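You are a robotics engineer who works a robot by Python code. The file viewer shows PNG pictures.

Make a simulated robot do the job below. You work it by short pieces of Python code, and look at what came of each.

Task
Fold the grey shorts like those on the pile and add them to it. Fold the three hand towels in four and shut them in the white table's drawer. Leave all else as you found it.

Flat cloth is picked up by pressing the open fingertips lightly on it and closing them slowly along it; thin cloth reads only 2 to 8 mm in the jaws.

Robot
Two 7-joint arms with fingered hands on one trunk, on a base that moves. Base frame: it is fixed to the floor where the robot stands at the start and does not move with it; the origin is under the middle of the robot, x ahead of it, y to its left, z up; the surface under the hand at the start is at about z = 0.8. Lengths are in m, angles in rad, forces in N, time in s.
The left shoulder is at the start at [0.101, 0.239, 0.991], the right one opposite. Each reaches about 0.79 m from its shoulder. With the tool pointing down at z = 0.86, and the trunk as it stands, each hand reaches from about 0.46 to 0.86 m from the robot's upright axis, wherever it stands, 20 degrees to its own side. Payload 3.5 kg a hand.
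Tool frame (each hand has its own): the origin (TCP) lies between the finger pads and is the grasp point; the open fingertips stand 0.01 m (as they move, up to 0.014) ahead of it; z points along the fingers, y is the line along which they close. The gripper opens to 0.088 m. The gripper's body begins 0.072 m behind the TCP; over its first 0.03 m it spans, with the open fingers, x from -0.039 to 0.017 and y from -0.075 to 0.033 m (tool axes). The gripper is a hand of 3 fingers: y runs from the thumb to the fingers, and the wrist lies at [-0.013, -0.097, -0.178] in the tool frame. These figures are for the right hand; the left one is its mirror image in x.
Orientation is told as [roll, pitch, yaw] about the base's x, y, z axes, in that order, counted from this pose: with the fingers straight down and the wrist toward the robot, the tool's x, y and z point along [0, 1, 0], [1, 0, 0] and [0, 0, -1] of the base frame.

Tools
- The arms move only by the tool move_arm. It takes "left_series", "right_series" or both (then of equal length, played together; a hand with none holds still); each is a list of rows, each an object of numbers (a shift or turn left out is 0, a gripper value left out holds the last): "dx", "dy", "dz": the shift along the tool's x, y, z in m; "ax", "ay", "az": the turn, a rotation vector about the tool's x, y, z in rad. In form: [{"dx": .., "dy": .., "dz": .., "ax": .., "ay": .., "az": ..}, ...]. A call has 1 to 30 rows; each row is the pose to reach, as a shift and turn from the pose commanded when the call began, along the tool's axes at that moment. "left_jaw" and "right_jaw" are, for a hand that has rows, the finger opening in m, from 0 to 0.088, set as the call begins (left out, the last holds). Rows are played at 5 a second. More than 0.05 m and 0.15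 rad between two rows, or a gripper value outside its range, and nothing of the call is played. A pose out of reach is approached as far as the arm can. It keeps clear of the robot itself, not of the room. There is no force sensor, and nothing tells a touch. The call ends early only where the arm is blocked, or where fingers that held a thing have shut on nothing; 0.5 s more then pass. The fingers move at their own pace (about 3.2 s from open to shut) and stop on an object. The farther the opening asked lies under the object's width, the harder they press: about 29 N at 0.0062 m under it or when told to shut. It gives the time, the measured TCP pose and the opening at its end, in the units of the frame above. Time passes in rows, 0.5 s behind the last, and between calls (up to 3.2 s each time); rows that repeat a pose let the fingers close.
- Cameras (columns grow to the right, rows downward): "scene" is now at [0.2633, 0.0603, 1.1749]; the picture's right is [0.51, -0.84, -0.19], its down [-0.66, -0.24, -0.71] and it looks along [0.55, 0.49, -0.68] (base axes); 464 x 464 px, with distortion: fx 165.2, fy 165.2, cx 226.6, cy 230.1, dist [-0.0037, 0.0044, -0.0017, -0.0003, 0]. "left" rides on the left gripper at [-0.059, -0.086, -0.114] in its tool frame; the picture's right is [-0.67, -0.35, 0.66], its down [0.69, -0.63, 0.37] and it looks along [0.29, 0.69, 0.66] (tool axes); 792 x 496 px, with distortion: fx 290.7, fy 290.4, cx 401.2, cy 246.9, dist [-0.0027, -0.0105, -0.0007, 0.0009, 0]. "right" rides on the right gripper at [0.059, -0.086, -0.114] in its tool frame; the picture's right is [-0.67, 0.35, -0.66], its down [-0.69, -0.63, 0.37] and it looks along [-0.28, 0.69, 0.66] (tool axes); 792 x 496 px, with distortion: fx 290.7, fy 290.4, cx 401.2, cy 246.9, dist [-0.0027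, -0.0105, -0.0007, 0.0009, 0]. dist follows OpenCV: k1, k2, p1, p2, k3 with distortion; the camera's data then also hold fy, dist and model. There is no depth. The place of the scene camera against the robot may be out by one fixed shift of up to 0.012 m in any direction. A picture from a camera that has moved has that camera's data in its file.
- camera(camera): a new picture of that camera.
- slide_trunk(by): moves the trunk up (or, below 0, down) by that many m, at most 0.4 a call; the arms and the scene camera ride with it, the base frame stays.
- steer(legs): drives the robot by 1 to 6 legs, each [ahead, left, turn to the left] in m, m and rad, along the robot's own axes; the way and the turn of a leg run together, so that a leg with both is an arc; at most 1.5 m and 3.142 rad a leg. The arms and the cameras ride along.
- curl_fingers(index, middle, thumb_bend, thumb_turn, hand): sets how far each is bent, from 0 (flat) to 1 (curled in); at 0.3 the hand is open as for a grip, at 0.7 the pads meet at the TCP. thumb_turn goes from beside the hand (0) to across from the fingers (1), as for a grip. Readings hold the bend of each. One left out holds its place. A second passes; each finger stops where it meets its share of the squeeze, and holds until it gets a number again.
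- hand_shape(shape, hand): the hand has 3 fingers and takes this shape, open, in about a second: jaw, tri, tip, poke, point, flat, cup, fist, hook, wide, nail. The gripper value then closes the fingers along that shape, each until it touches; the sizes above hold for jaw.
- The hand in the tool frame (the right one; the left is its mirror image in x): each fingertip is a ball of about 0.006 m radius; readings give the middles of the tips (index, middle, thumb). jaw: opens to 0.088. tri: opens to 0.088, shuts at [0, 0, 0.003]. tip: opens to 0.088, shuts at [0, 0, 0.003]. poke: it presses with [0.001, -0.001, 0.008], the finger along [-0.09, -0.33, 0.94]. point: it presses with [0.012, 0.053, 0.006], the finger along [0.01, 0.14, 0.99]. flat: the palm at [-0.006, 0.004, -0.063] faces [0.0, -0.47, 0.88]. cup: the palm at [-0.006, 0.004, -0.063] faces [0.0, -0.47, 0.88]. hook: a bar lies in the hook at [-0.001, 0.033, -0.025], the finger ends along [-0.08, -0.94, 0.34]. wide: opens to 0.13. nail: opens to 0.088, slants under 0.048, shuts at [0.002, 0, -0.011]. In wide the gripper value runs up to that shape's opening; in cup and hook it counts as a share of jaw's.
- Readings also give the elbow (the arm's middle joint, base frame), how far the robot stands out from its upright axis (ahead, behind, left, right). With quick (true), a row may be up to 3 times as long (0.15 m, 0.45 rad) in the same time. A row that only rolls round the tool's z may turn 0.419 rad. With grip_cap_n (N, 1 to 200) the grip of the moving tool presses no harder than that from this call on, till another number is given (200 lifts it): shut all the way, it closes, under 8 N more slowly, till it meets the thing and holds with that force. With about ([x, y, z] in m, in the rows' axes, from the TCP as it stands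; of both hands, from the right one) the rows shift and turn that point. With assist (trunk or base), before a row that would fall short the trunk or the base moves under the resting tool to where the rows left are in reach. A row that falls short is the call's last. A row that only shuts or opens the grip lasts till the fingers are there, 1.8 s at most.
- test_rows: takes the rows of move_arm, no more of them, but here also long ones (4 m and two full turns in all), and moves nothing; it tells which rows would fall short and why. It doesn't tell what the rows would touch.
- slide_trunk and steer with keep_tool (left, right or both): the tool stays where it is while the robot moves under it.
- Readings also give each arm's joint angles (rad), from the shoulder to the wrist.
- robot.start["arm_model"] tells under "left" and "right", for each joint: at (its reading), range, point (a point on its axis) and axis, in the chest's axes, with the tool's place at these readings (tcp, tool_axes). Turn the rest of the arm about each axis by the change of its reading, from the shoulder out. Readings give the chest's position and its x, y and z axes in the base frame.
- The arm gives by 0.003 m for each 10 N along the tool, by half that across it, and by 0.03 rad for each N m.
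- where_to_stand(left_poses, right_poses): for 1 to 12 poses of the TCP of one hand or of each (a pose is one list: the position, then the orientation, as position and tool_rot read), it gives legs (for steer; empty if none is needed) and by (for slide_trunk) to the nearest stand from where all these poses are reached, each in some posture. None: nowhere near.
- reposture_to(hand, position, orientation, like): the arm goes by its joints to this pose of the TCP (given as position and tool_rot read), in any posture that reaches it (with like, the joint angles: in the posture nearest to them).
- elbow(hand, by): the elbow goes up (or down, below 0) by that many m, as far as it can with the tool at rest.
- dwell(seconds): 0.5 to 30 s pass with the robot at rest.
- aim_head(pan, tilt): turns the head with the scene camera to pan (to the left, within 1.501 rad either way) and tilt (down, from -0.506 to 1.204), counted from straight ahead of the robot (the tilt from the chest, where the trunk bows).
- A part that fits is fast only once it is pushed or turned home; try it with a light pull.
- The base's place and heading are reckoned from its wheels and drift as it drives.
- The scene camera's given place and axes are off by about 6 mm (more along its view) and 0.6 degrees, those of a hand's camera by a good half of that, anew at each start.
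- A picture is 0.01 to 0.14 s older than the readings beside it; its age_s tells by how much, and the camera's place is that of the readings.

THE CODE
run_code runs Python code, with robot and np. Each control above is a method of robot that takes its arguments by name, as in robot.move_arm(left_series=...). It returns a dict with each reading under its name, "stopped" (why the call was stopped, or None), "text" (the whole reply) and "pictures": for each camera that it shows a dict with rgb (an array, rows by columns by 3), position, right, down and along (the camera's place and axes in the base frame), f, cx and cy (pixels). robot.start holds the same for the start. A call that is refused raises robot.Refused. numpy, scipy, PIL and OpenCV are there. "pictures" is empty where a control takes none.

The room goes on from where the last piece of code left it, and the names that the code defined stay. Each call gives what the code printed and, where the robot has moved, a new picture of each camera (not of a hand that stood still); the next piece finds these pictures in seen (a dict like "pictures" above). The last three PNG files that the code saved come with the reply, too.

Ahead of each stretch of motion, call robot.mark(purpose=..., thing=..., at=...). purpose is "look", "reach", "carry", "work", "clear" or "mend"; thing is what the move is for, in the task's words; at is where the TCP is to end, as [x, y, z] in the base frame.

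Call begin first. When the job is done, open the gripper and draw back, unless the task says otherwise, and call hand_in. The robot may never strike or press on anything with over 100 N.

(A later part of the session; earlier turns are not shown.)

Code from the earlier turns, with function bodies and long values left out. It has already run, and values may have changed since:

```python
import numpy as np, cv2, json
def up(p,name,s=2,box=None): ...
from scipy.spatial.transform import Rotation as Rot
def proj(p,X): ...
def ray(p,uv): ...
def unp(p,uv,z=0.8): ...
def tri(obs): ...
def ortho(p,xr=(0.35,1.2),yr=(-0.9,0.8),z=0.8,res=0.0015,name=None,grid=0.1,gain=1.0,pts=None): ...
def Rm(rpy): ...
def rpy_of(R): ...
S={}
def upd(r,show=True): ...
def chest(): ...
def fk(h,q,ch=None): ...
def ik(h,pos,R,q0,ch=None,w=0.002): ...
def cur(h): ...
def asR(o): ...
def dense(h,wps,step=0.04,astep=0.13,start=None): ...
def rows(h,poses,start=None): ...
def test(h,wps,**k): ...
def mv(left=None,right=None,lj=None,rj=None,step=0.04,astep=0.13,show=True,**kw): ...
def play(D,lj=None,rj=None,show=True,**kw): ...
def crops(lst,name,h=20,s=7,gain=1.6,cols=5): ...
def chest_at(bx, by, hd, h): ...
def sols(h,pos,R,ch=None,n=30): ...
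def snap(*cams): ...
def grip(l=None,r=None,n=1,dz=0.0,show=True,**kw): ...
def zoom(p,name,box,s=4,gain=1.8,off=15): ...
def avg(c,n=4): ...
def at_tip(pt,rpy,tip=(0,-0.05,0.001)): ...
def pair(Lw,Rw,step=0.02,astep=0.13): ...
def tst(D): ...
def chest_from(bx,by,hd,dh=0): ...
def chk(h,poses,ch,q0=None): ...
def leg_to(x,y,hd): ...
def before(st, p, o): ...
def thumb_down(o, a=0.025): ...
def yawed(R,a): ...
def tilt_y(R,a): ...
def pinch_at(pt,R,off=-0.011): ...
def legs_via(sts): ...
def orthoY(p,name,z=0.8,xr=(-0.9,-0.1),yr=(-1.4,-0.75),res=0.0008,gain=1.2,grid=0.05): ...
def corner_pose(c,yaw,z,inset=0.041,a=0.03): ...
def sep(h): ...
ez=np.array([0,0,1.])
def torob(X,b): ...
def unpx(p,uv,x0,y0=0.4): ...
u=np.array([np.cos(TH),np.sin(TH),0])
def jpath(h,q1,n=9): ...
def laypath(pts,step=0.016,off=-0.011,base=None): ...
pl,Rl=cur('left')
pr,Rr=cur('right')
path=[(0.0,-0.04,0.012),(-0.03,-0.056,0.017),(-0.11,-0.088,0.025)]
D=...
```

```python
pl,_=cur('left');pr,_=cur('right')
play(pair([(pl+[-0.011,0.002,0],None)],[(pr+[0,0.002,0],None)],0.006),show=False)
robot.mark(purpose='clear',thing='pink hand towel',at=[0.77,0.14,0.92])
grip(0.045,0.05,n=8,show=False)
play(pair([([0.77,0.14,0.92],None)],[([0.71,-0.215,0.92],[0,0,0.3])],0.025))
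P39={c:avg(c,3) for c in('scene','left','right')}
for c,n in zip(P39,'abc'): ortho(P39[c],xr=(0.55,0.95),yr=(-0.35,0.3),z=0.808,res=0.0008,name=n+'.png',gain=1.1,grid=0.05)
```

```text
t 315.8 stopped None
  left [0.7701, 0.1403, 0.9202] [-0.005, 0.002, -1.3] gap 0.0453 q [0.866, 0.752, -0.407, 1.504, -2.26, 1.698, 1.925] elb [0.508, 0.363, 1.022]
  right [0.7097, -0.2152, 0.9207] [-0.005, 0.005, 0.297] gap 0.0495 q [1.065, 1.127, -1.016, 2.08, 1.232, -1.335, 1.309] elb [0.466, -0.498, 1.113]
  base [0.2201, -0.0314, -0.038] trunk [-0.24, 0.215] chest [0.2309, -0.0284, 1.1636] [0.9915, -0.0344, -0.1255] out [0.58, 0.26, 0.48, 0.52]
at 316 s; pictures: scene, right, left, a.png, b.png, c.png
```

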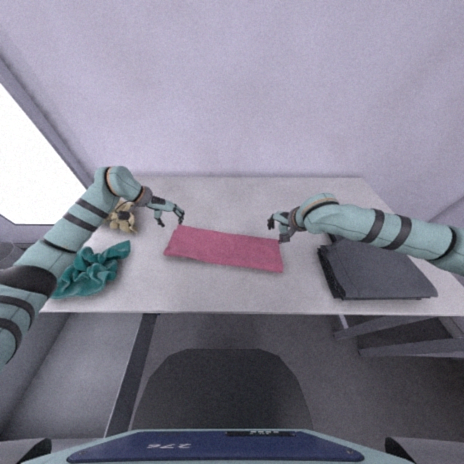

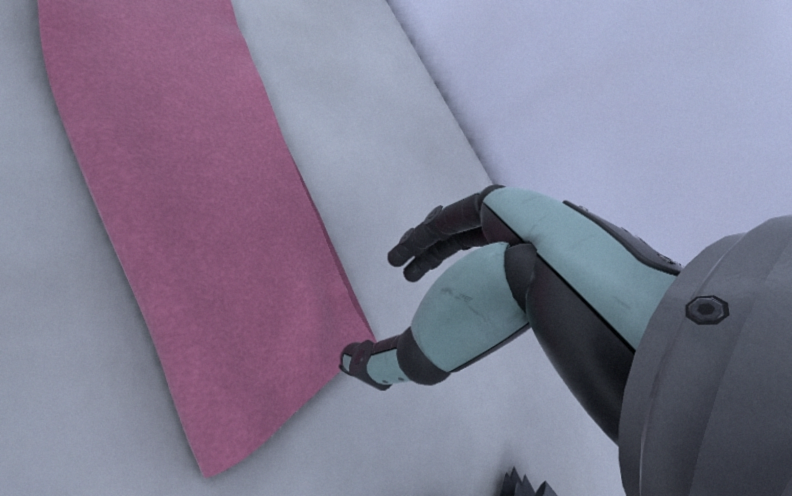

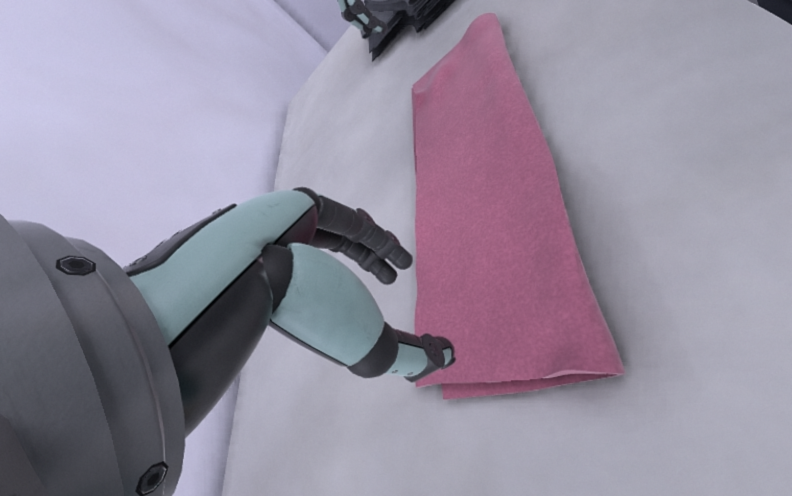

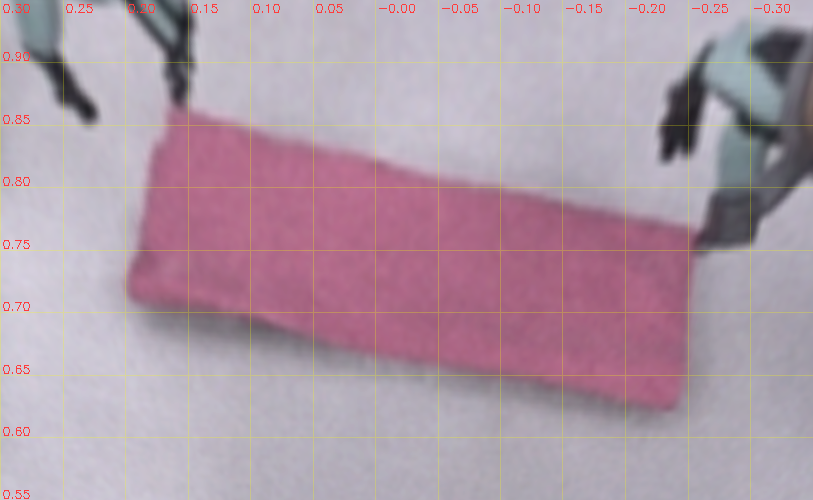

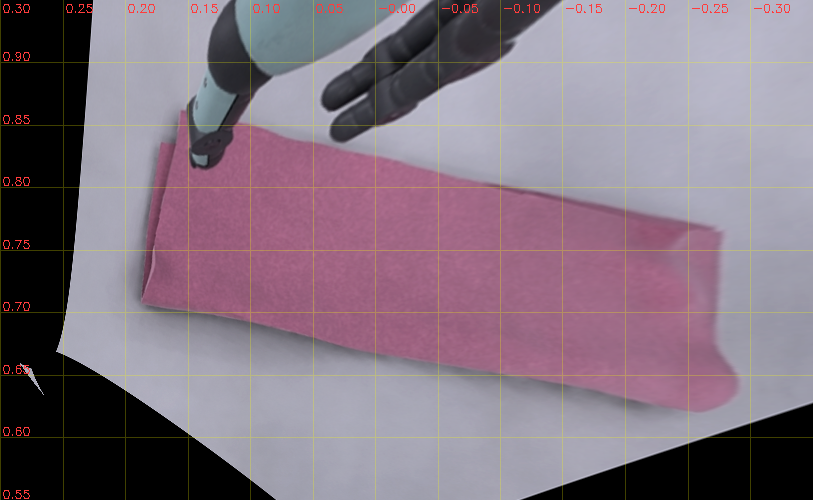

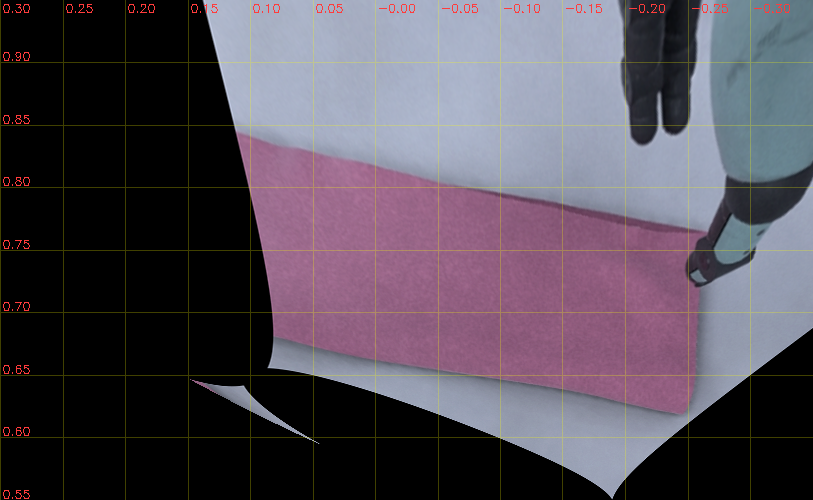

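```python
p=avg('scene',4)
ortho(p,(0.15,1.15),(-0.45,0.75),0.805,0.00125,'o1.png',1.0,0.1)
print(cur('left'),cur('right'))
print(S.keys())
```

```text
(array([0.7701, 0.1403, 0.9202]), array([[ 9.63543466e-01,  2.67498294e-01, -5.35276147e-03],
       [ 2.67505120e-01, -9.63556258e-01,  5.89602427e-04],
       [-4.99996917e-03, -1.99999867e-03, -9.99985500e-01]])) (array([ 0.7097, -0.2152,  0.9207]), array([[-0.29267312,  0.9562068 , -0.00331776],
       [ 0.95619948,  0.29264921, -0.00624431],
       [-0.00499992, -0.00499998, -0.999975  ]]))
dict_keys(['stopped', 'time_s', 'left_position', 'left_tool_rot', 'left_finger_gap', 'left_shape', 'left_bend', 'left_fingertips', 'left_joint angles', 'left_elbow', 'right_position', 'right_tool_rot', 'right_finger_gap', 'right_shape', 'right_bend', 'right_fingertips', 'right_joint angles', 'right_elbow', 'trunk travel left (down, up)', 'robot x, y, heading', 'stands out', 'chest position', 'chest axes', 'head pan, tilt', 'right hand out of reach, approached as far as the arm can', "right joints allow a turn about the tool's z of", "left joints allow a turn about the tool's z of"])
at 316 s; pictures: o1.png
```

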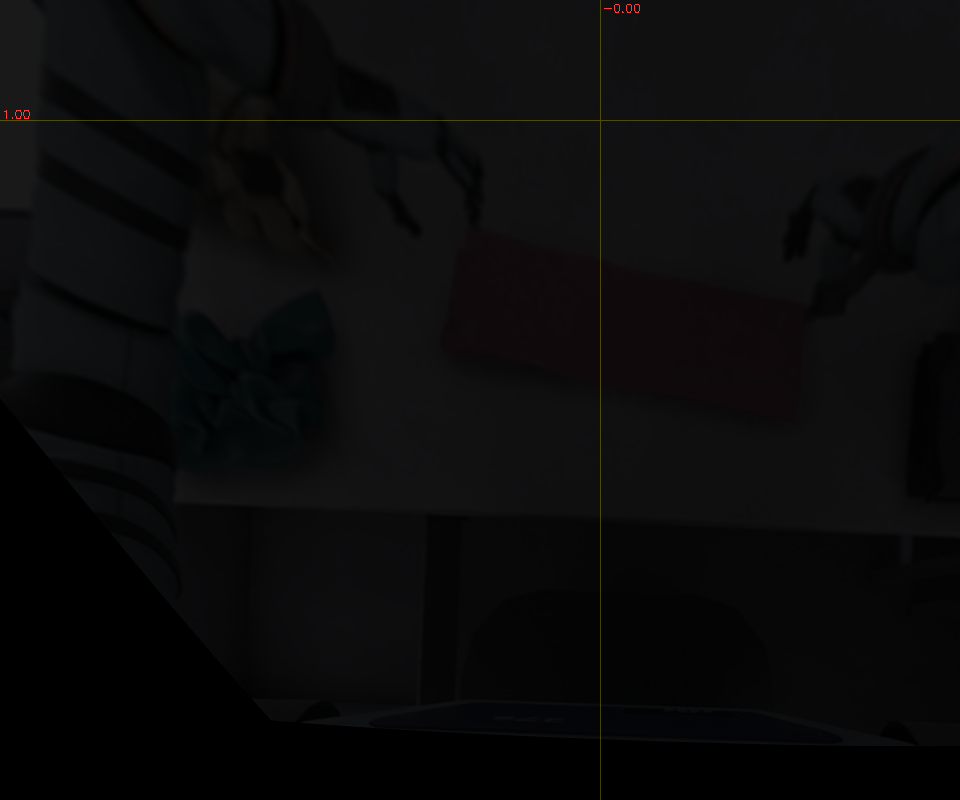

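```python
ortho(p,(0.35,1.15),(-0.45,0.75),0.805,0.00125,'o1.png',grid=0.1,gain=1.6)
pl=avg('left',4); pr=avg('right',4)
ortho(pl,(0.6,0.95),(-0.1,0.3),0.806,0.0005,'o2.png',grid=0.05,gain=1.4)
ortho(pr,(0.55,0.9),(-0.35,0.05),0.806,0.0005,'o3.png',grid=0.05,gain=1.4)
for k in ['left_joint angles','right_joint angles','robot x, y, heading','chest position','trunk travel left (down, up)','left_elbow','right_elbow']: print(k,S[k])
print(robot.start['arm_model']['left'])
```

```text
left_joint angles [0.866, 0.752, -0.407, 1.504, -2.26, 1.698, 1.925]
right_joint angles [1.065, 1.127, -1.016, 2.08, 1.232, -1.335, 1.309]
robot x, y, heading [0.2201, -0.0314, -0.038]
chest position [0.2309, -0.0284, 1.1636]
trunk travel left (down, up) [-0.24, 0.215]
left_elbow [0.508, 0.363, 1.022]
right_elbow [0.466, -0.498, 1.113]
{'at': [-0.78889, 1.05243, 1.14686, 2.39669, 1.75964, -1.23028, 0.56165], 'range': [[-1.15192, 2.96706], [-0.40143, 2.56563], [-2.56563, 2.56563], [0.03491, 2.51327], [-2.86234, 2.86234], [-2.86234, 2.86234], [-3.00197, 3.00197]], 'point': [[0.0361, 0.1714, 0.0005], [0.022, 0.2371, 0.0062], [-0.0248, 0.3098, -0.02], [-0.1128, 0.4966, -0.0713], [-0.0273, 0.5075, -0.0291], [0.1429, 0.4705, 0.0572], [0.1893, 0.4706, 0.0277]], 'axis': [[0.0016, -0.9549, -0.297], [0.7068, 0.2111, -0.6751], [0.5175, -0.8051, 0.29], [0.4459, -0.0356, -0.8944], [-0.8755, 0.1904, -0.4441], [-0.6687, -0.7334, -0.1225], [-0.8441, -0.0019, 0.5362]], 'slides': [False, False, False, False, False, False, False], 'tcp': [0.2961, 0.4582, -0.0752], 'tool_axes': [[-0.0011, 1.0, 0.0018], [0.9362, 0.0004, 0.3515], [0.3515, 0.0021, -0.9362]]}
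at 316 s; pictures: o1.png, o2.png, o3.png
```

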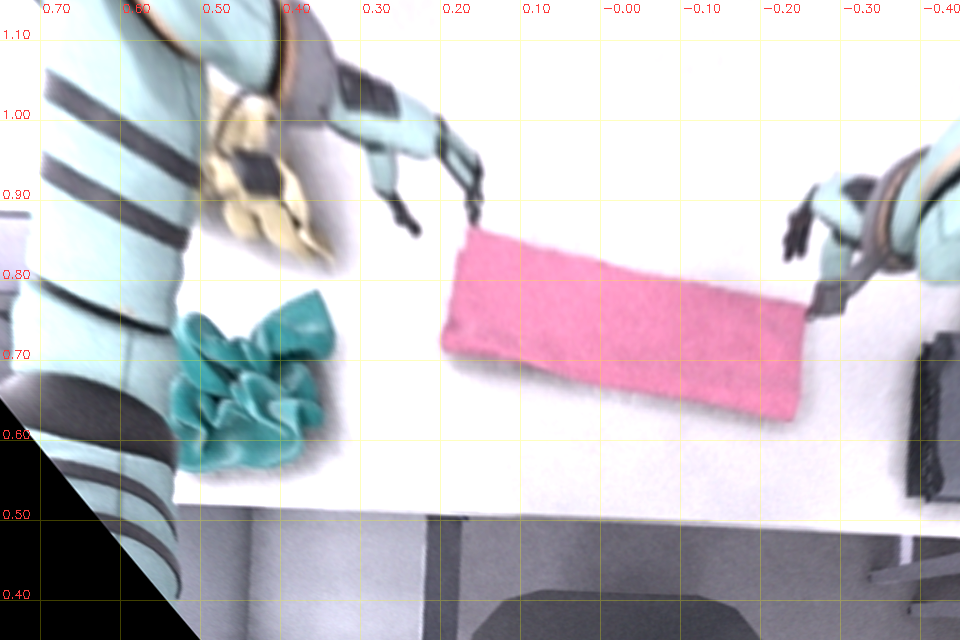

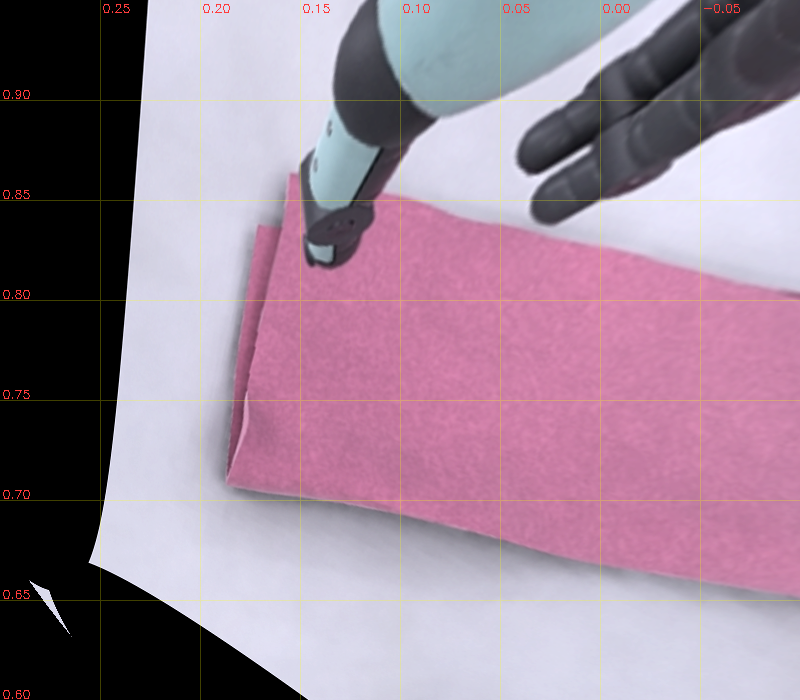

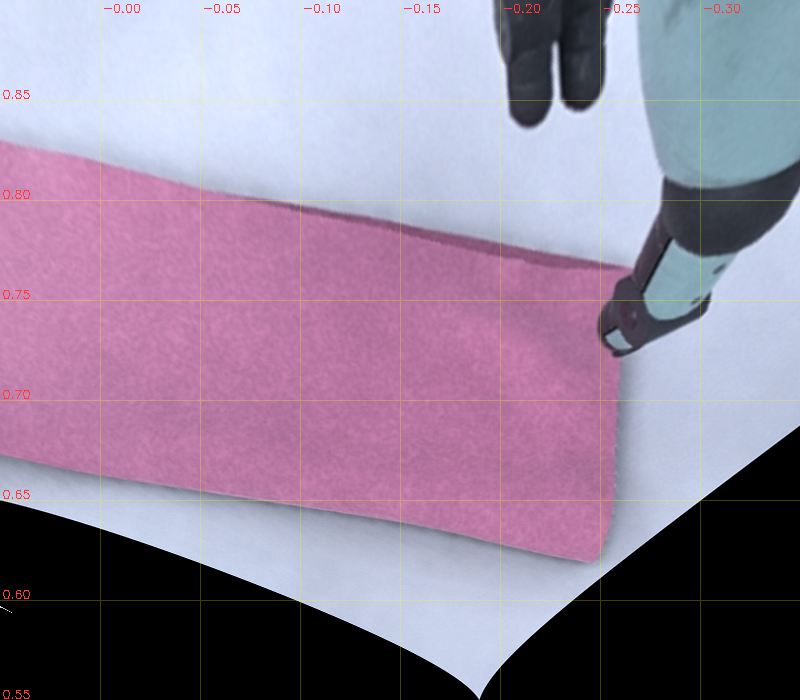

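```python
A=np.array([0.776,0.176]);B=np.array([0.692,-0.255])
d=(B-A)/np.linalg.norm(B-A); yw=np.arctan2(d[1],d[0]); print(yw,np.linalg.norm(B-A))
R0=thumb_down([0,0,yw],0.055)
P=lambda s,z:np.array([*(A+d*s),z])
ch=chest()
q=chk('left',[(P(0.048,0.86),R0),(P(0.048,0.81),R0),(P(0.1,0.92),R0),(P(0.22,0.98),R0),(P(0.33,0.92),R0),(P(0.40,0.85),R0)],ch)
print('drawer from here')
pts=[(0.50,1.02,0.0),(0.545,0.84,0.55),(0.46,0.76,0.45),(0.38,0.70,0.3),(0.335,0.66,0.3)]
chk('left',[(a,b) for a,b,c in laypath(pts)],ch,q)
```

```text
-1.7632790186232532 0.43910932579484124
  left [0.767 0.129 0.86 ] err 0.000 0.00 marg 0.77 [ 0.95  0.66 -0.55  1.14 -2.1   1.8   1.24] elb [0.53 0.33 1.02]
  left [0.767 0.129 0.81 ] err 0.000 0.00 marg 0.76 [ 0.92  0.59 -0.57  1.02 -2.1   1.73  1.16] elb [0.53 0.31 1.01]
  left [0.757 0.078 0.92 ] err 0.000 0.00 marg 0.73 [ 1.02  0.63 -0.54  1.3  -2.13  1.85  1.45] elb [0.54 0.32 1.04]
  left [ 0.734 -0.04   0.98 ] err 0.000 0.00 marg 0.63 [ 1.17  0.43 -0.57  1.36 -2.23  1.84  1.74] elb [0.57 0.25 1.05]
  left [ 0.713 -0.148  0.92 ] err 0.000 0.00 marg 0.52 [ 1.18  0.15 -0.64  1.17 -2.34  1.65  1.83] elb [0.56 0.16 1.03]
  left [ 0.699 -0.217  0.85 ] err 0.000 0.00 marg 0.32 [ 1.19 -0.08 -0.66  0.82 -2.36  1.43  1.77] elb [0.54 0.1  1.02]
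drawer from here
  left [0.387 0.489 1.02 ] err 0.000 0.00 marg 0.26 [-0.8   1.16  1.11  1.8  -2.04  2.6   0.4 ] elb [0.15 0.48 1.13]
  left [0.39  0.535 0.835] err 0.000 0.00 marg 0.25 [-0.62  0.88  0.68  1.96 -2.61  2.08  0.63] elb [0.13 0.45 1.03]
  left [0.385 0.45  0.756] err 0.000 0.00 marg 0.14 [-0.56  0.67  0.45  2.04 -2.72  1.98  0.73] elb [0.12 0.4  0.98]
  left [0.381 0.369 0.697] err 0.000 0.00 marg 0.10 [-0.52  0.5   0.29  2.01 -2.76  1.91  0.75] elb [0.12 0.36 0.94]
  left [0.379 0.324 0.657] err 0.000 0.00 marg 0.05 [-0.5   0.43  0.14  1.97 -2.81  1.76  0.86] elb [0.12 0.34 0.93]
at 316 s; pictures: none, as the robot has not moved
```

```python
robot.mark(purpose='reach',thing='pink hand towel',at=P(0.054,0.81).round(3).tolist())
mv(left=[(P(0.054,0.85),R0,0.025),(P(0.054,0.82),R0,0.015),(P(0.054,0.8095),R0,0.006)],right=[([0.64,-0.36,1.0],[0,0,0.3])],lj=0.06)
print(S['left_position'],S['left_fingertips'])
robot.mark(purpose='work',thing='pink hand towel',at=P(0.054,0.81).round(3).tolist())
grip(l=0,n=11,dz=0.002)
print(sep('left'))
pl=avg('left',3); zoom(pl,'z1.png',(250,100,650,400),2,1.3,0)
```

```text
t 321.5 stopped None
  left [0.786, 0.1447, 0.8145] [0.061, -0.03, -0.004] gap 0.058 q [1.775, 0.778, -2.258, 1.696, 0.846, -0.836, 2.238] elb [0.583, 0.295, 1.218]
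  right [0.87, -0.2544, 0.9908] [0.0, 0.009, 0.297] gap 0.0495 q [1.332, 0.902, -0.955, 1.309, 1.564, -1.283, 0.709] elb [0.531, -0.433, 1.141]
  base [0.2201, -0.0314, -0.038] trunk [-0.24, 0.215] chest [0.2301, -0.029, 1.1634] [0.9916, -0.0344, -0.1249] out [0.72, 0.26, 0.41, 0.47]
  OFF left [0.0203 0.0217 0.005 ] 0.068
  OFF right [ 0.23    0.1056 -0.0092] 0.009
[0.786, 0.1447, 0.8145] [[-0.0043, 0.036, 0.0034], [0.0091, 0.0357, 0.0036], [-0.0009, -0.0365, 0.0021]]
t 326.7 stopped None
  left [0.7854, 0.1441, 0.8137] [0.065, -0.03, -0.005] gap 0.0 q [1.735, 0.805, -2.197, 1.698, 0.86, -0.873, 2.189] elb [0.581, 0.304, 1.209]
  right [0.8699, -0.2546, 0.9914] [0.0, 0.009, 0.297] gap 0.0495 q [1.333, 0.901, -0.955, 1.307, 1.566, -1.283, 0.707] elb [0.531, -0.432, 1.141]
  base [0.2201, -0.0314, -0.038] trunk [-0.24, 0.215] chest [0.2294, -0.0291, 1.1633] [0.9916, -0.0344, -0.1244] out [0.72, 0.26, 0.42, 0.47]
(0.0167, -0.0123)
at 327 s; pictures: scene, right, left, z1.png
```

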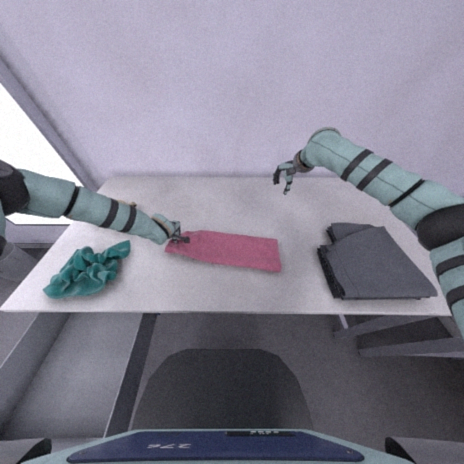

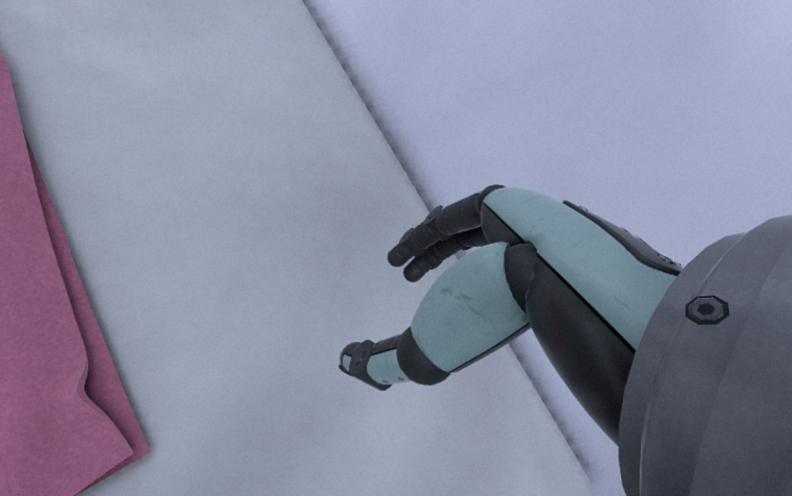

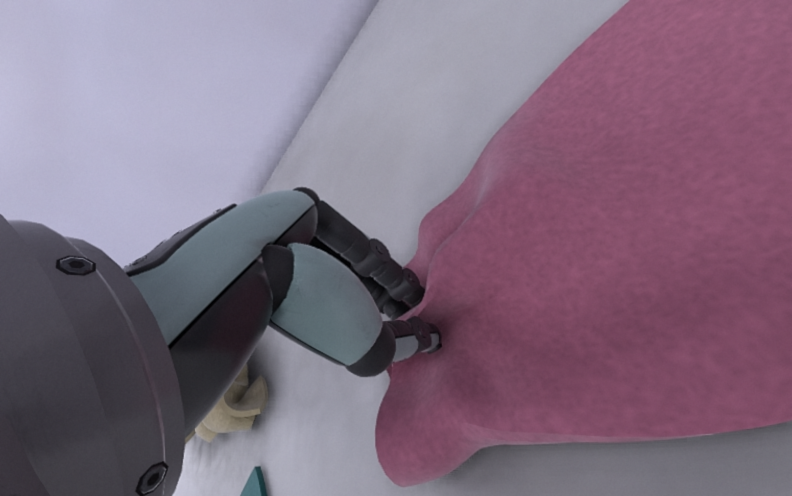

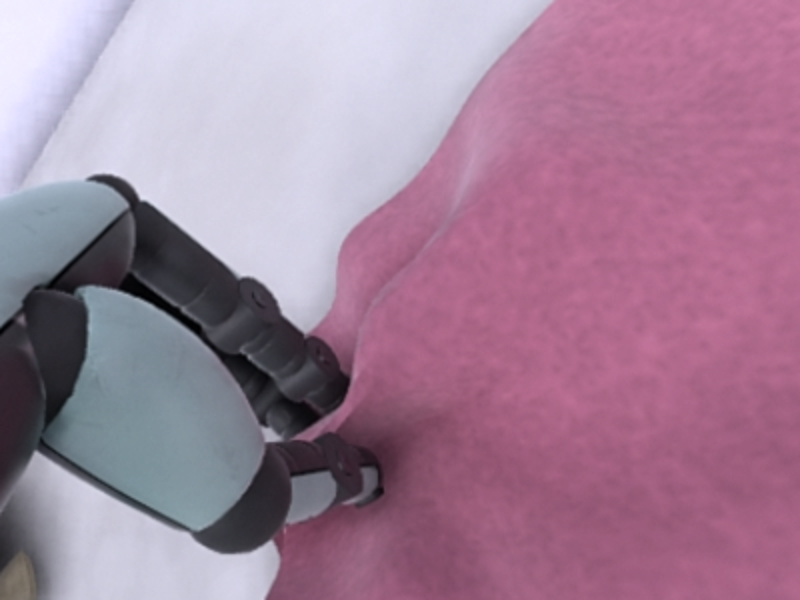

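```python
import types
G=globals();used={}
for n,f in list(G.items()):
    if isinstance(f,types.FunctionType) and f.__globals__ is G:
        names=set(f.__code__.co_names)
        for c in f.__code__.co_consts:
            if isinstance(c,types.CodeType): names|=set(c.co_names)
        for k in names:
            if k in G and not isinstance(G[k],(types.FunctionType,types.ModuleType,type)): used.setdefault(k,[]).append(n)
print(used)
R0=np.array([[0,1,0],[1,0,0],[0,0,-1.0]])
print(cur('left'),cur('right'))
p=avg('scene',4)
ortho(p,(0.5,1.0),(-0.35,0.35),0.808,0.0008,'o1.png',grid=0.05,gain=1.4)
```

```text
{'R0': ['Rm', 'rpy_of'], 'S': ['upd', 'chest', 'cur', 'play', 'chest_from', 'chk', 'leg_to', 'before', 'legs_via', 'sep', 'jpath', 'f'], 'AM': ['fk', 'ik', 'sols', 'chk', 'f'], 'robot': ['test', 'play', 'snap', 'grip', 'avg', 'tst'], 'rng': ['sols'], 'u': ['unpx'], 'oT': ['laypath'], 'A': ['P'], 'd': ['P']}
(array([0.7854, 0.1441, 0.8137]), array([[ 0.00304111,  0.99953754,  0.03025655],
       [ 0.99788551, -0.00499773,  0.06480377],
       [ 0.06492501,  0.0299955 , -0.99743923]])) (array([ 0.8699, -0.2546,  0.9914]), array([[-0.29265287,  0.95618002, -0.00860585],
       [ 0.95621875,  0.29264102, -0.00263384],
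       [ 0.        , -0.00899988, -0.9999595 ]]))
at 327 s; pictures: o1.png
```

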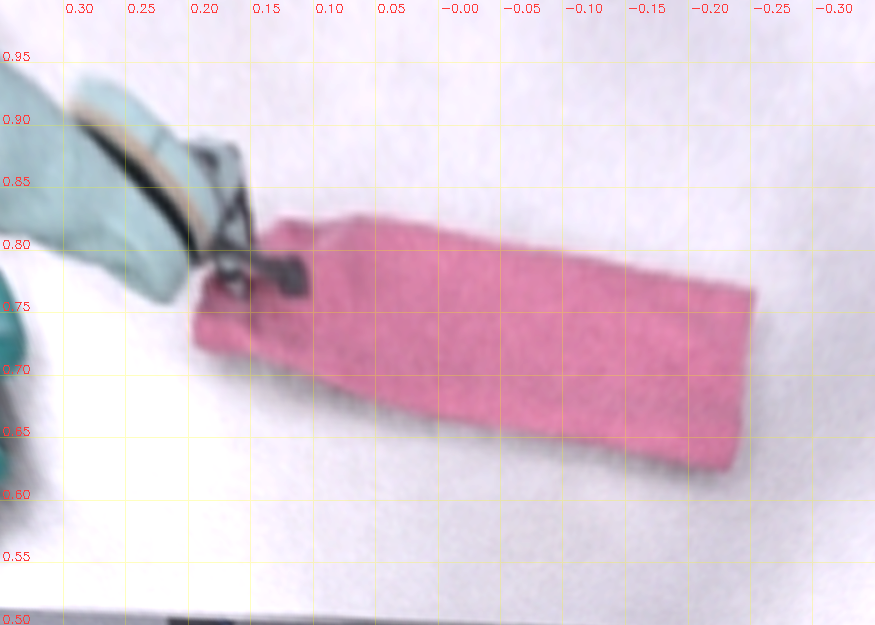

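```python
sA=np.array([0.776,0.176]);sD=np.array([np.cos(yw),np.sin(yw)])
del P
SP=lambda s,z,t=0:np.array([*(sA+sD*s+t*np.array([-sD[1],sD[0]])),z])
pc,Rc=cur('left'); tip=pc+Rc@np.array([0,-0.0123,0.003]); print('pinch',tip,(tip[:2]-sA)@sD,(tip[:2]-sA)@np.array([-sD[1],sD[0]]))
nx=np.array([-sD[1],sD[0],0])
rollx=lambda a:Rot.from_rotvec(nx*a).as_matrix()@Rc
for amax in (0.3,0.5,0.7):
    wp=[pinch_at(SP(s,z),rollx(a*amax)) for s,z,a in [(0.05,0.86,0.1),(0.12,0.94,0.4),(0.22,0.975,0.7),(0.32,0.935,0.9),(0.40,0.86,1)]]
    print(amax); chk('left',wp,chest())
pl=avg('left',4); ortho(pl,(0.65,0.9),(0.0,0.25),0.812,0.0004,'o2.png',grid=0.05,gain=1.5)
```

```text
pinch [0.77319646 0.14435588 0.81033874] 0.03159603084341849 0.0033016360088111724
0.3
  left [0.777 0.127 0.86 ] err 0.000 0.00 marg 0.36 [ 1.86  0.81 -2.21  1.78  1.   -0.94  2.16] elb [0.58 0.29 1.25]
  left [0.764 0.058 0.941] err 0.000 0.00 marg 0.41 [ 2.09  0.67 -2.16  1.83  1.36 -1.13  2.13] elb [0.57 0.23 1.3 ]
  left [ 0.745 -0.04   0.976] err 0.000 0.00 marg 0.50 [ 2.21  0.39 -2.06  1.65  1.69 -1.32  2.11] elb [0.56 0.14 1.32]
  left [ 0.726 -0.138  0.936] err 0.000 0.00 marg 0.43 [ 2.13  0.03 -2.02  1.28  1.84 -1.45  2.09] elb [0.54 0.05 1.26]
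  left [ 0.71  -0.217  0.861] err 0.001 0.00 marg 0.05 [ 1.72 -0.35 -1.72  0.62  1.51 -1.68  1.92] elb [ 0.5  -0.01  1.12]
0.5
  left [0.777 0.127 0.86 ] err 0.000 0.00 marg 0.36 [ 1.87  0.8  -2.21  1.78  1.01 -0.96  2.16] elb [0.58 0.29 1.25]
  left [0.764 0.058 0.941] err 0.000 0.00 marg 0.40 [ 2.11  0.62 -2.17  1.81  1.41 -1.2   2.13] elb [0.57 0.22 1.31]
  left [ 0.745 -0.04   0.976] err 0.000 0.00 marg 0.49 [ 2.22  0.31 -2.08  1.59  1.76 -1.43  2.09] elb [0.56 0.12 1.31]
  left [ 0.726 -0.138  0.936] err 0.000 0.00 marg 0.31 [ 2.12 -0.09 -2.04  1.14  1.93 -1.61  2.02] elb [0.53 0.02 1.24]
  left [ 0.71  -0.217  0.861] err 0.021 0.05 marg 0.05 [ 1.63 -0.35 -1.58  0.66  1.35 -1.92  1.92] elb [ 0.5  -0.01  1.1 ]
0.7
  left [0.777 0.127 0.86 ] err 0.000 0.00 marg 0.35 [ 1.87  0.78 -2.21  1.78  1.02 -0.99  2.16] elb [0.58 0.29 1.25]
  left [0.764 0.058 0.941] err 0.000 0.00 marg 0.38 [ 2.12  0.57 -2.18  1.79  1.45 -1.27  2.13] elb [0.57 0.2  1.3 ]
  left [ 0.745 -0.04   0.976] err 0.000 0.00 marg 0.47 [ 2.22  0.22 -2.1   1.52  1.83 -1.55  2.06] elb [0.55 0.09 1.3 ]
  left [ 0.726 -0.139  0.936] err 0.000 0.00 marg 0.19 [ 2.08 -0.21 -2.08  0.97  1.99 -1.78  1.95] elb [ 0.52 -0.    1.21]
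  left [ 0.71  -0.217  0.862] err 0.042 0.09 marg 0.05 [ 1.6  -0.35 -1.57  0.71  1.32 -2.1   1.92] elb [ 0.5  -0.    1.09]
at 327 s; pictures: o2.png
```

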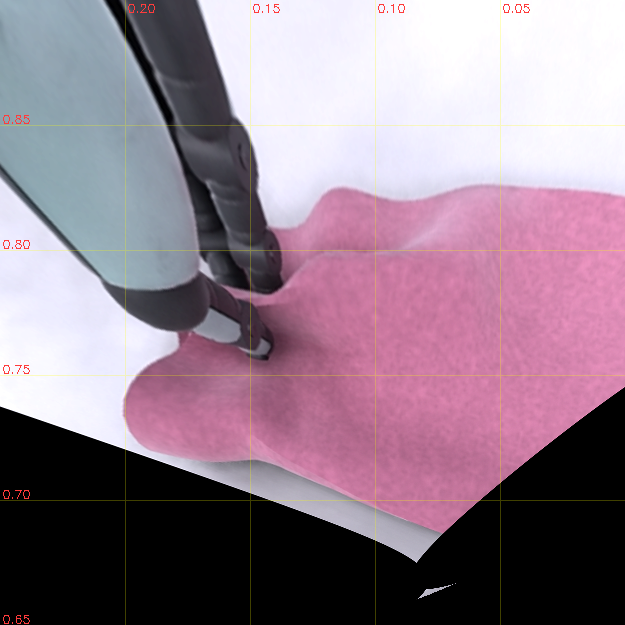

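```python
wp=[pinch_at(SP(s,z),rollx(a*0.25))+(0.022,) for s,z,a in [(0.045,0.85,0.1),(0.075,0.90,0.3),(0.13,0.945,0.5),(0.22,0.97,0.8),(0.30,0.94,0.9),(0.355,0.895,1)]]
D={'left':dense('left',wp)}
print(tst(D))
if tst(D):
    robot.mark(purpose='work',thing='pink hand towel',at=wp[-1][0].round(3).tolist())
    play(D); print(sep('left'))
    p=avg('scene',4); zoom(p,'z1.png',(180,180,330,310),6,1.3,0)
    pr=avg('right',3); zoom(pr,'z2.png',(0,100,400,496),2,1.4,0)
```

```text
True
t 333.1 stopped None
  left [0.7194, -0.1709, 0.8908] [0.304, -0.08, -0.021] gap 0.0 q [1.676, -0.03, -1.539, 1.133, 1.436, -1.911, 2.142] elb [0.564, 0.066, 1.135]
  right [0.871, -0.255, 0.9906] [0.002, 0.01, 0.297] gap 0.0495 q [1.333, 0.904, -0.955, 1.314, 1.564, -1.286, 0.714] elb [0.53, -0.433, 1.141]
  base [0.2201, -0.0314, -0.038] trunk [-0.24, 0.215] chest [0.232, -0.0301, 1.1628] [0.9913, -0.0343, -0.1271] out [0.72, 0.26, 0.31, 0.47]
  OFF left [ 0.0003  0.0017 -0.005 ] 0.009
(0.0169, -0.0114)
at 333 s; pictures: scene, left, z1.png, z2.png
```

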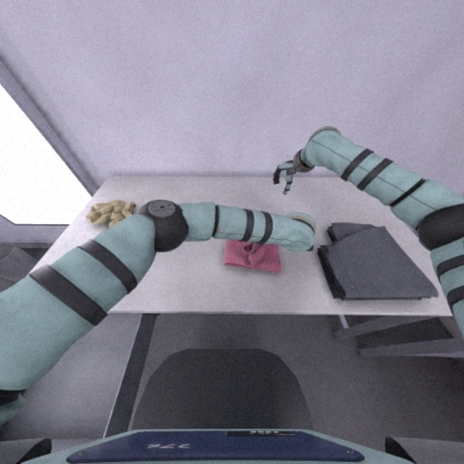

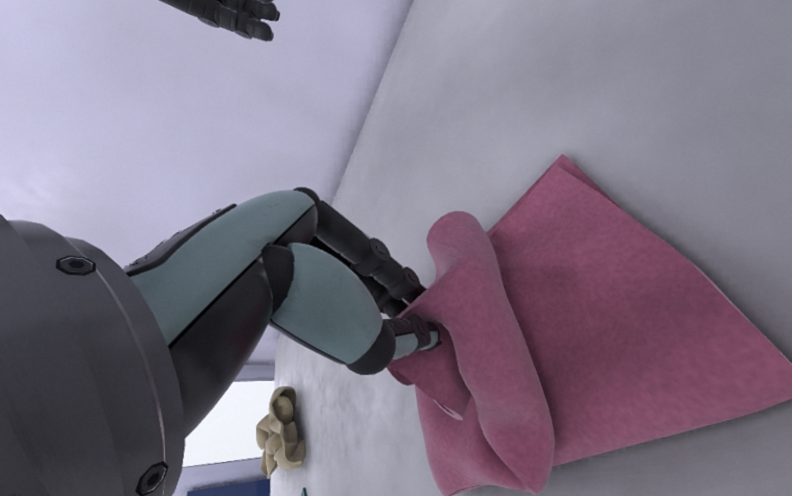

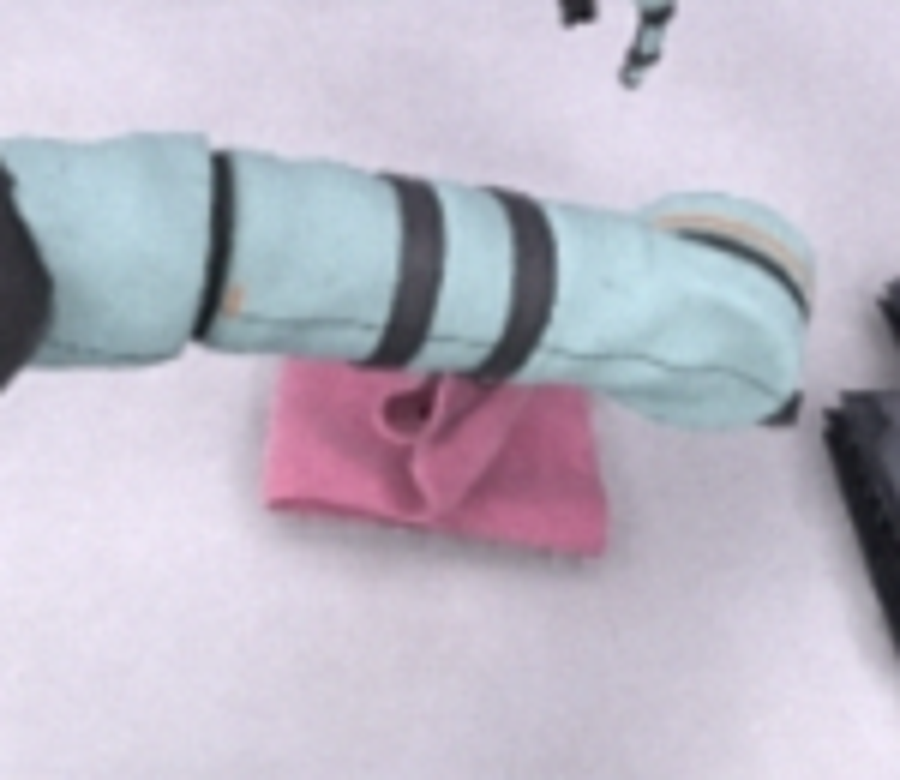

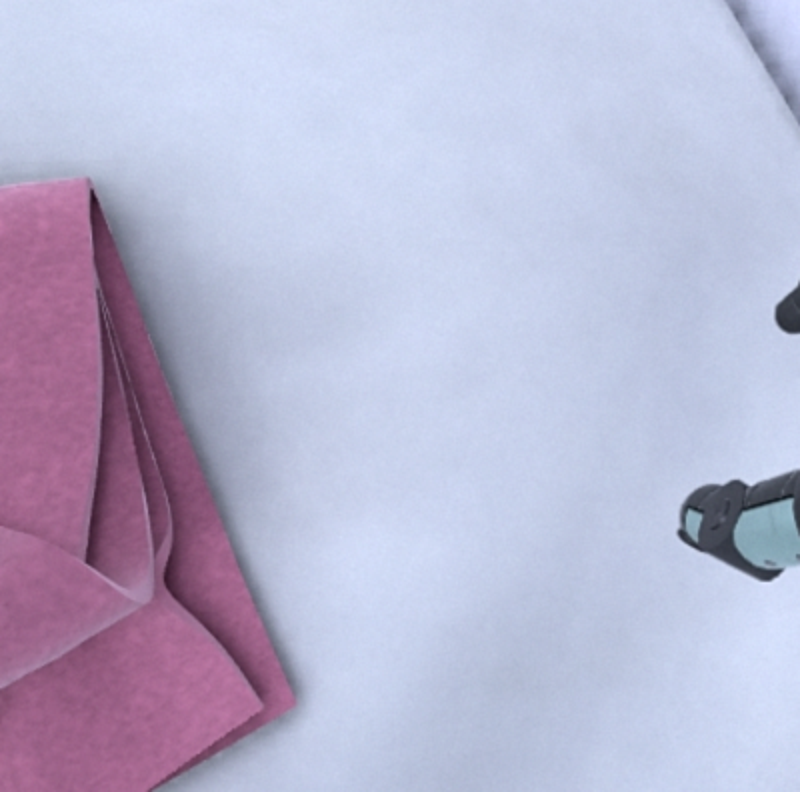

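```python
ortho(p,(0.55,0.9),(-0.35,0.1),0.815,0.0006,'o1.png',grid=0.05,gain=1.4)
ortho(pr,(0.6,0.9),(-0.35,0.1),0.81,0.0006,'o2.png',grid=0.05,gain=1.4)
pl=avg('left',4); ortho(pl,(0.55,0.9),(-0.35,0.1),0.81,0.0006,'o3.png',grid=0.05,gain=1.4)
def sT(x): return ((x[:2]-sA)@sD,(x[:2]-sA)@nx[:2])
print(sT(unp(pr,(45,189),0.815)), sT(unp(p,(180+268/6,180+500/6),0.815)))
```

```text
Traceback (most recent call last):
  File "code100", line 5, in <module>
    print(sT(unp(pr,(45,189),0.815)), sT(unp(p,(180+268/6,180+500/6),0.815)))
          ~~^^^^^^^^^^^^^^^^^^^^^^^^
  File "code100", line 4, in sT
    def sT(x): return ((x[:2]-sA)@sD,(x[:2]-sA)@nx[:2])
                        ~~~~~^~~
ValueError: operands could not be broadcast together with shapes (1,3) (2,)
at 333 s; pictures: o1.png, o2.png, o3.png
```

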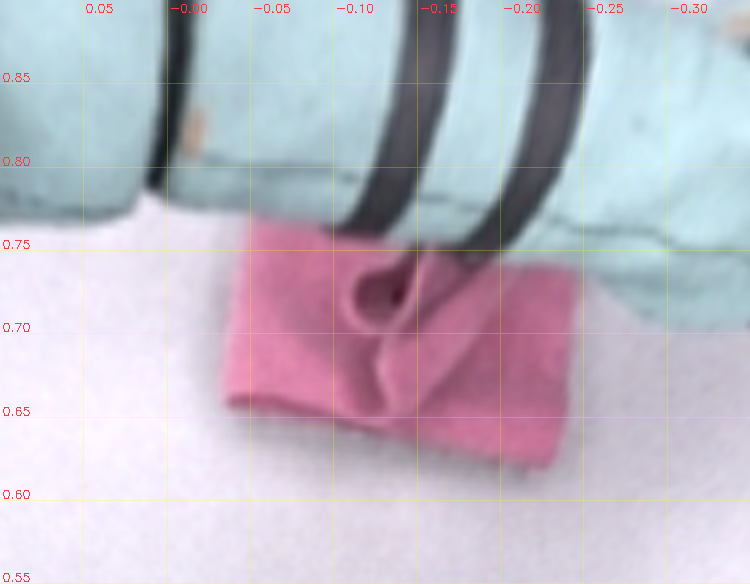

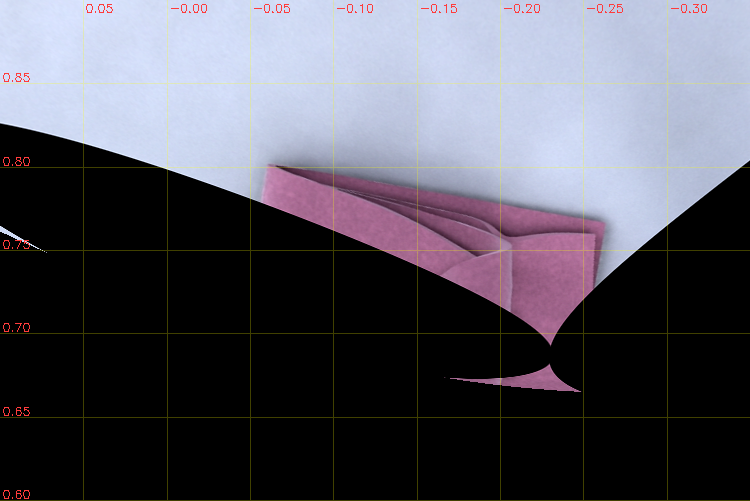

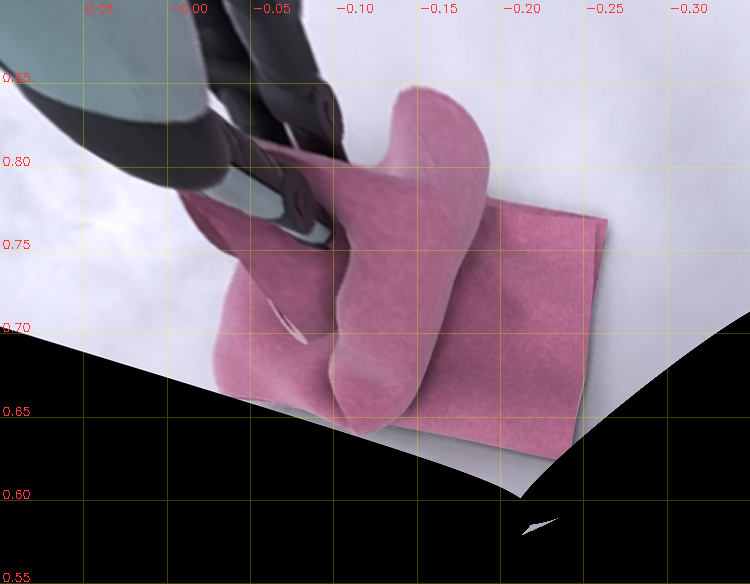

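```python
def sT(x):
    x=np.ravel(x);return np.array([(x[:2]-sA)@sD,(x[:2]-sA)@nx[:2]]).round(3)
b=S['robot x, y, heading']
for (bx,by,hd) in [(0.22,-0.031,-0.038),(0.22,-0.12,-0.038),(0.22,-0.17,-0.038),(0.22,-0.06,-0.25),(0.20,-0.10,-0.2)]:
    print(bx,by,hd)
    chk('left',[pinch_at(SP(s,z),rollx(a)) for s,z,a in [(0.365,0.885,0.55),(0.385,0.875,0.8),(0.40,0.865,1.1)]],chest_from(bx,by,hd))
```

```text
0.22 -0.031 -0.038
  left [ 0.717 -0.183  0.886] err 0.000 0.00 marg 0.05 [ 1.67 -0.35 -1.59  0.62  1.42 -2.    1.89] elb [ 0.51 -0.01  1.11]
  left [ 0.713 -0.203  0.877] err 0.039 0.09 marg 0.05 [ 1.6  -0.35 -1.57  0.71  1.35 -2.22  1.92] elb [ 0.5  -0.    1.09]
  left [ 0.71  -0.218  0.867] err 0.078 0.17 marg 0.05 [ 1.49 -0.35 -1.57  0.77  1.24 -2.45  1.89] elb [0.5  0.   1.07]
0.22 -0.12 -0.038
  left [ 0.717 -0.183  0.886] err 0.000 0.00 marg 0.45 [ 1.7   0.04 -1.7   1.27  1.59 -2.15  2.23] elb [ 0.57 -0.01  1.14]
  left [ 0.713 -0.203  0.877] err 0.000 0.00 marg 0.19 [ 1.66 -0.21 -1.77  0.9   1.61 -2.27  2.09] elb [ 0.53 -0.07  1.11]
  left [ 0.71  -0.218  0.867] err 0.021 0.04 marg 0.05 [ 1.41 -0.35 -1.57  0.68  1.2  -2.51  1.9 ] elb [ 0.5  -0.08  1.05]
0.22 -0.17 -0.038
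  left [ 0.717 -0.183  0.886] err 0.000 0.00 marg 0.61 [ 1.72  0.2  -1.76  1.49  1.61 -2.14  2.31] elb [ 0.59 -0.01  1.16]
  left [ 0.713 -0.203  0.877] err 0.000 0.00 marg 0.37 [ 1.7  -0.03 -1.85  1.21  1.71 -2.31  2.26] elb [ 0.56 -0.07  1.13]
  left [ 0.71  -0.218  0.867] err 0.000 0.00 marg 0.11 [ 1.59 -0.29 -1.96  0.79  1.68 -2.44  2.07] elb [ 0.52 -0.13  1.08]
0.22 -0.06 -0.25
  left [ 0.717 -0.183  0.886] err 0.000 0.00 marg 0.51 [ 1.71  0.11 -1.75  1.24  1.76 -2.2   2.35] elb [ 0.6  -0.01  1.15]
  left [ 0.713 -0.203  0.877] err 0.000 0.00 marg 0.23 [ 1.65 -0.17 -1.81  0.82  1.76 -2.33  2.17] elb [ 0.55 -0.06  1.11]
  left [ 0.71  -0.218  0.867] err 0.021 0.04 marg 0.05 [ 1.43 -0.35 -1.58  0.49  1.31 -2.51  1.93] elb [ 0.5  -0.08  1.05]
0.2 -0.1 -0.2
  left [ 0.717 -0.183  0.886] err 0.000 0.00 marg 0.58 [ 1.69  0.18 -1.74  1.31  1.67 -2.16  2.3 ] elb [ 0.59 -0.01  1.15]
  left [ 0.713 -0.203  0.877] err 0.000 0.00 marg 0.33 [ 1.65 -0.07 -1.8   0.95  1.7  -2.31  2.17] elb [ 0.55 -0.07  1.12]
  left [ 0.71  -0.218  0.867] err 0.009 0.02 marg 0.05 [ 1.41 -0.35 -1.59  0.44  1.19 -2.38  1.81] elb [ 0.48 -0.1   1.05]
at 333 s; pictures: none, as the robot has not moved
```

```python
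robot.mark(purpose='work',thing='pink hand towel',at=SP(0.385,0.86).round(3).tolist())
r=robot.steer(legs=[leg_to(0.215,-0.155,-0.038)],keep_tool='left');upd(r)
wp=[pinch_at(SP(s,z),rollx(a))+(0.015,) for s,z,a in [(0.37,0.885,0.6),(0.385,0.868,1.02)]]
D={'left':dense('left',wp)}
ok=tst(D);print(ok)
if ok:
    play(D); print(sep('left'))
    p=avg('scene',4); ortho(p,(0.55,0.9),(-0.35,0.1),0.815,0.0006,'o1.png',grid=0.05,gain=1.4)
```

```text
t 336.0 stopped None
  left [0.7201, -0.1674, 0.8911] [0.312, -0.082, -0.01] gap 0.0 q [1.62, 0.384, -1.595, 1.648, 1.424, -1.967, 2.281] elb [0.593, 0.065, 1.151]
  right [0.8677, -0.3752, 0.9904] [0.002, 0.009, 0.302] gap 0.0495 q [1.333, 0.906, -0.955, 1.316, 1.566, -1.286, 0.712] elb [0.528, -0.554, 1.141]
  base [0.2143, -0.1499, -0.029] trunk [-0.239, 0.215] chest [0.2276, -0.1534, 1.1628] [0.9915, -0.0292, -0.1271] out [0.72, 0.26, 0.31, 0.47]
True
t 338.1 stopped None
  left [0.7136, -0.2024, 0.8695] [1.08, -0.178, -0.119] gap 0.0 q [1.513, -0.225, -1.742, 0.857, 1.51, -2.522, 2.091] elb [0.522, -0.087, 1.075]
  right [0.8677, -0.3734, 0.9906] [0.002, 0.01, 0.302] gap 0.0495 q [1.335, 0.904, -0.955, 1.314, 1.564, -1.286, 0.712] elb [0.5281, -0.553, 1.141]
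  base [0.2143, -0.1497, -0.029] trunk [-0.239, 0.215] chest [0.2274, -0.152, 1.1629] [0.9915, -0.0293, -0.1268] out [0.72, 0.26, 0.32, 0.47]
(0.0157, -0.0109)
at 338 s; pictures: scene, right, left, o1.png
```

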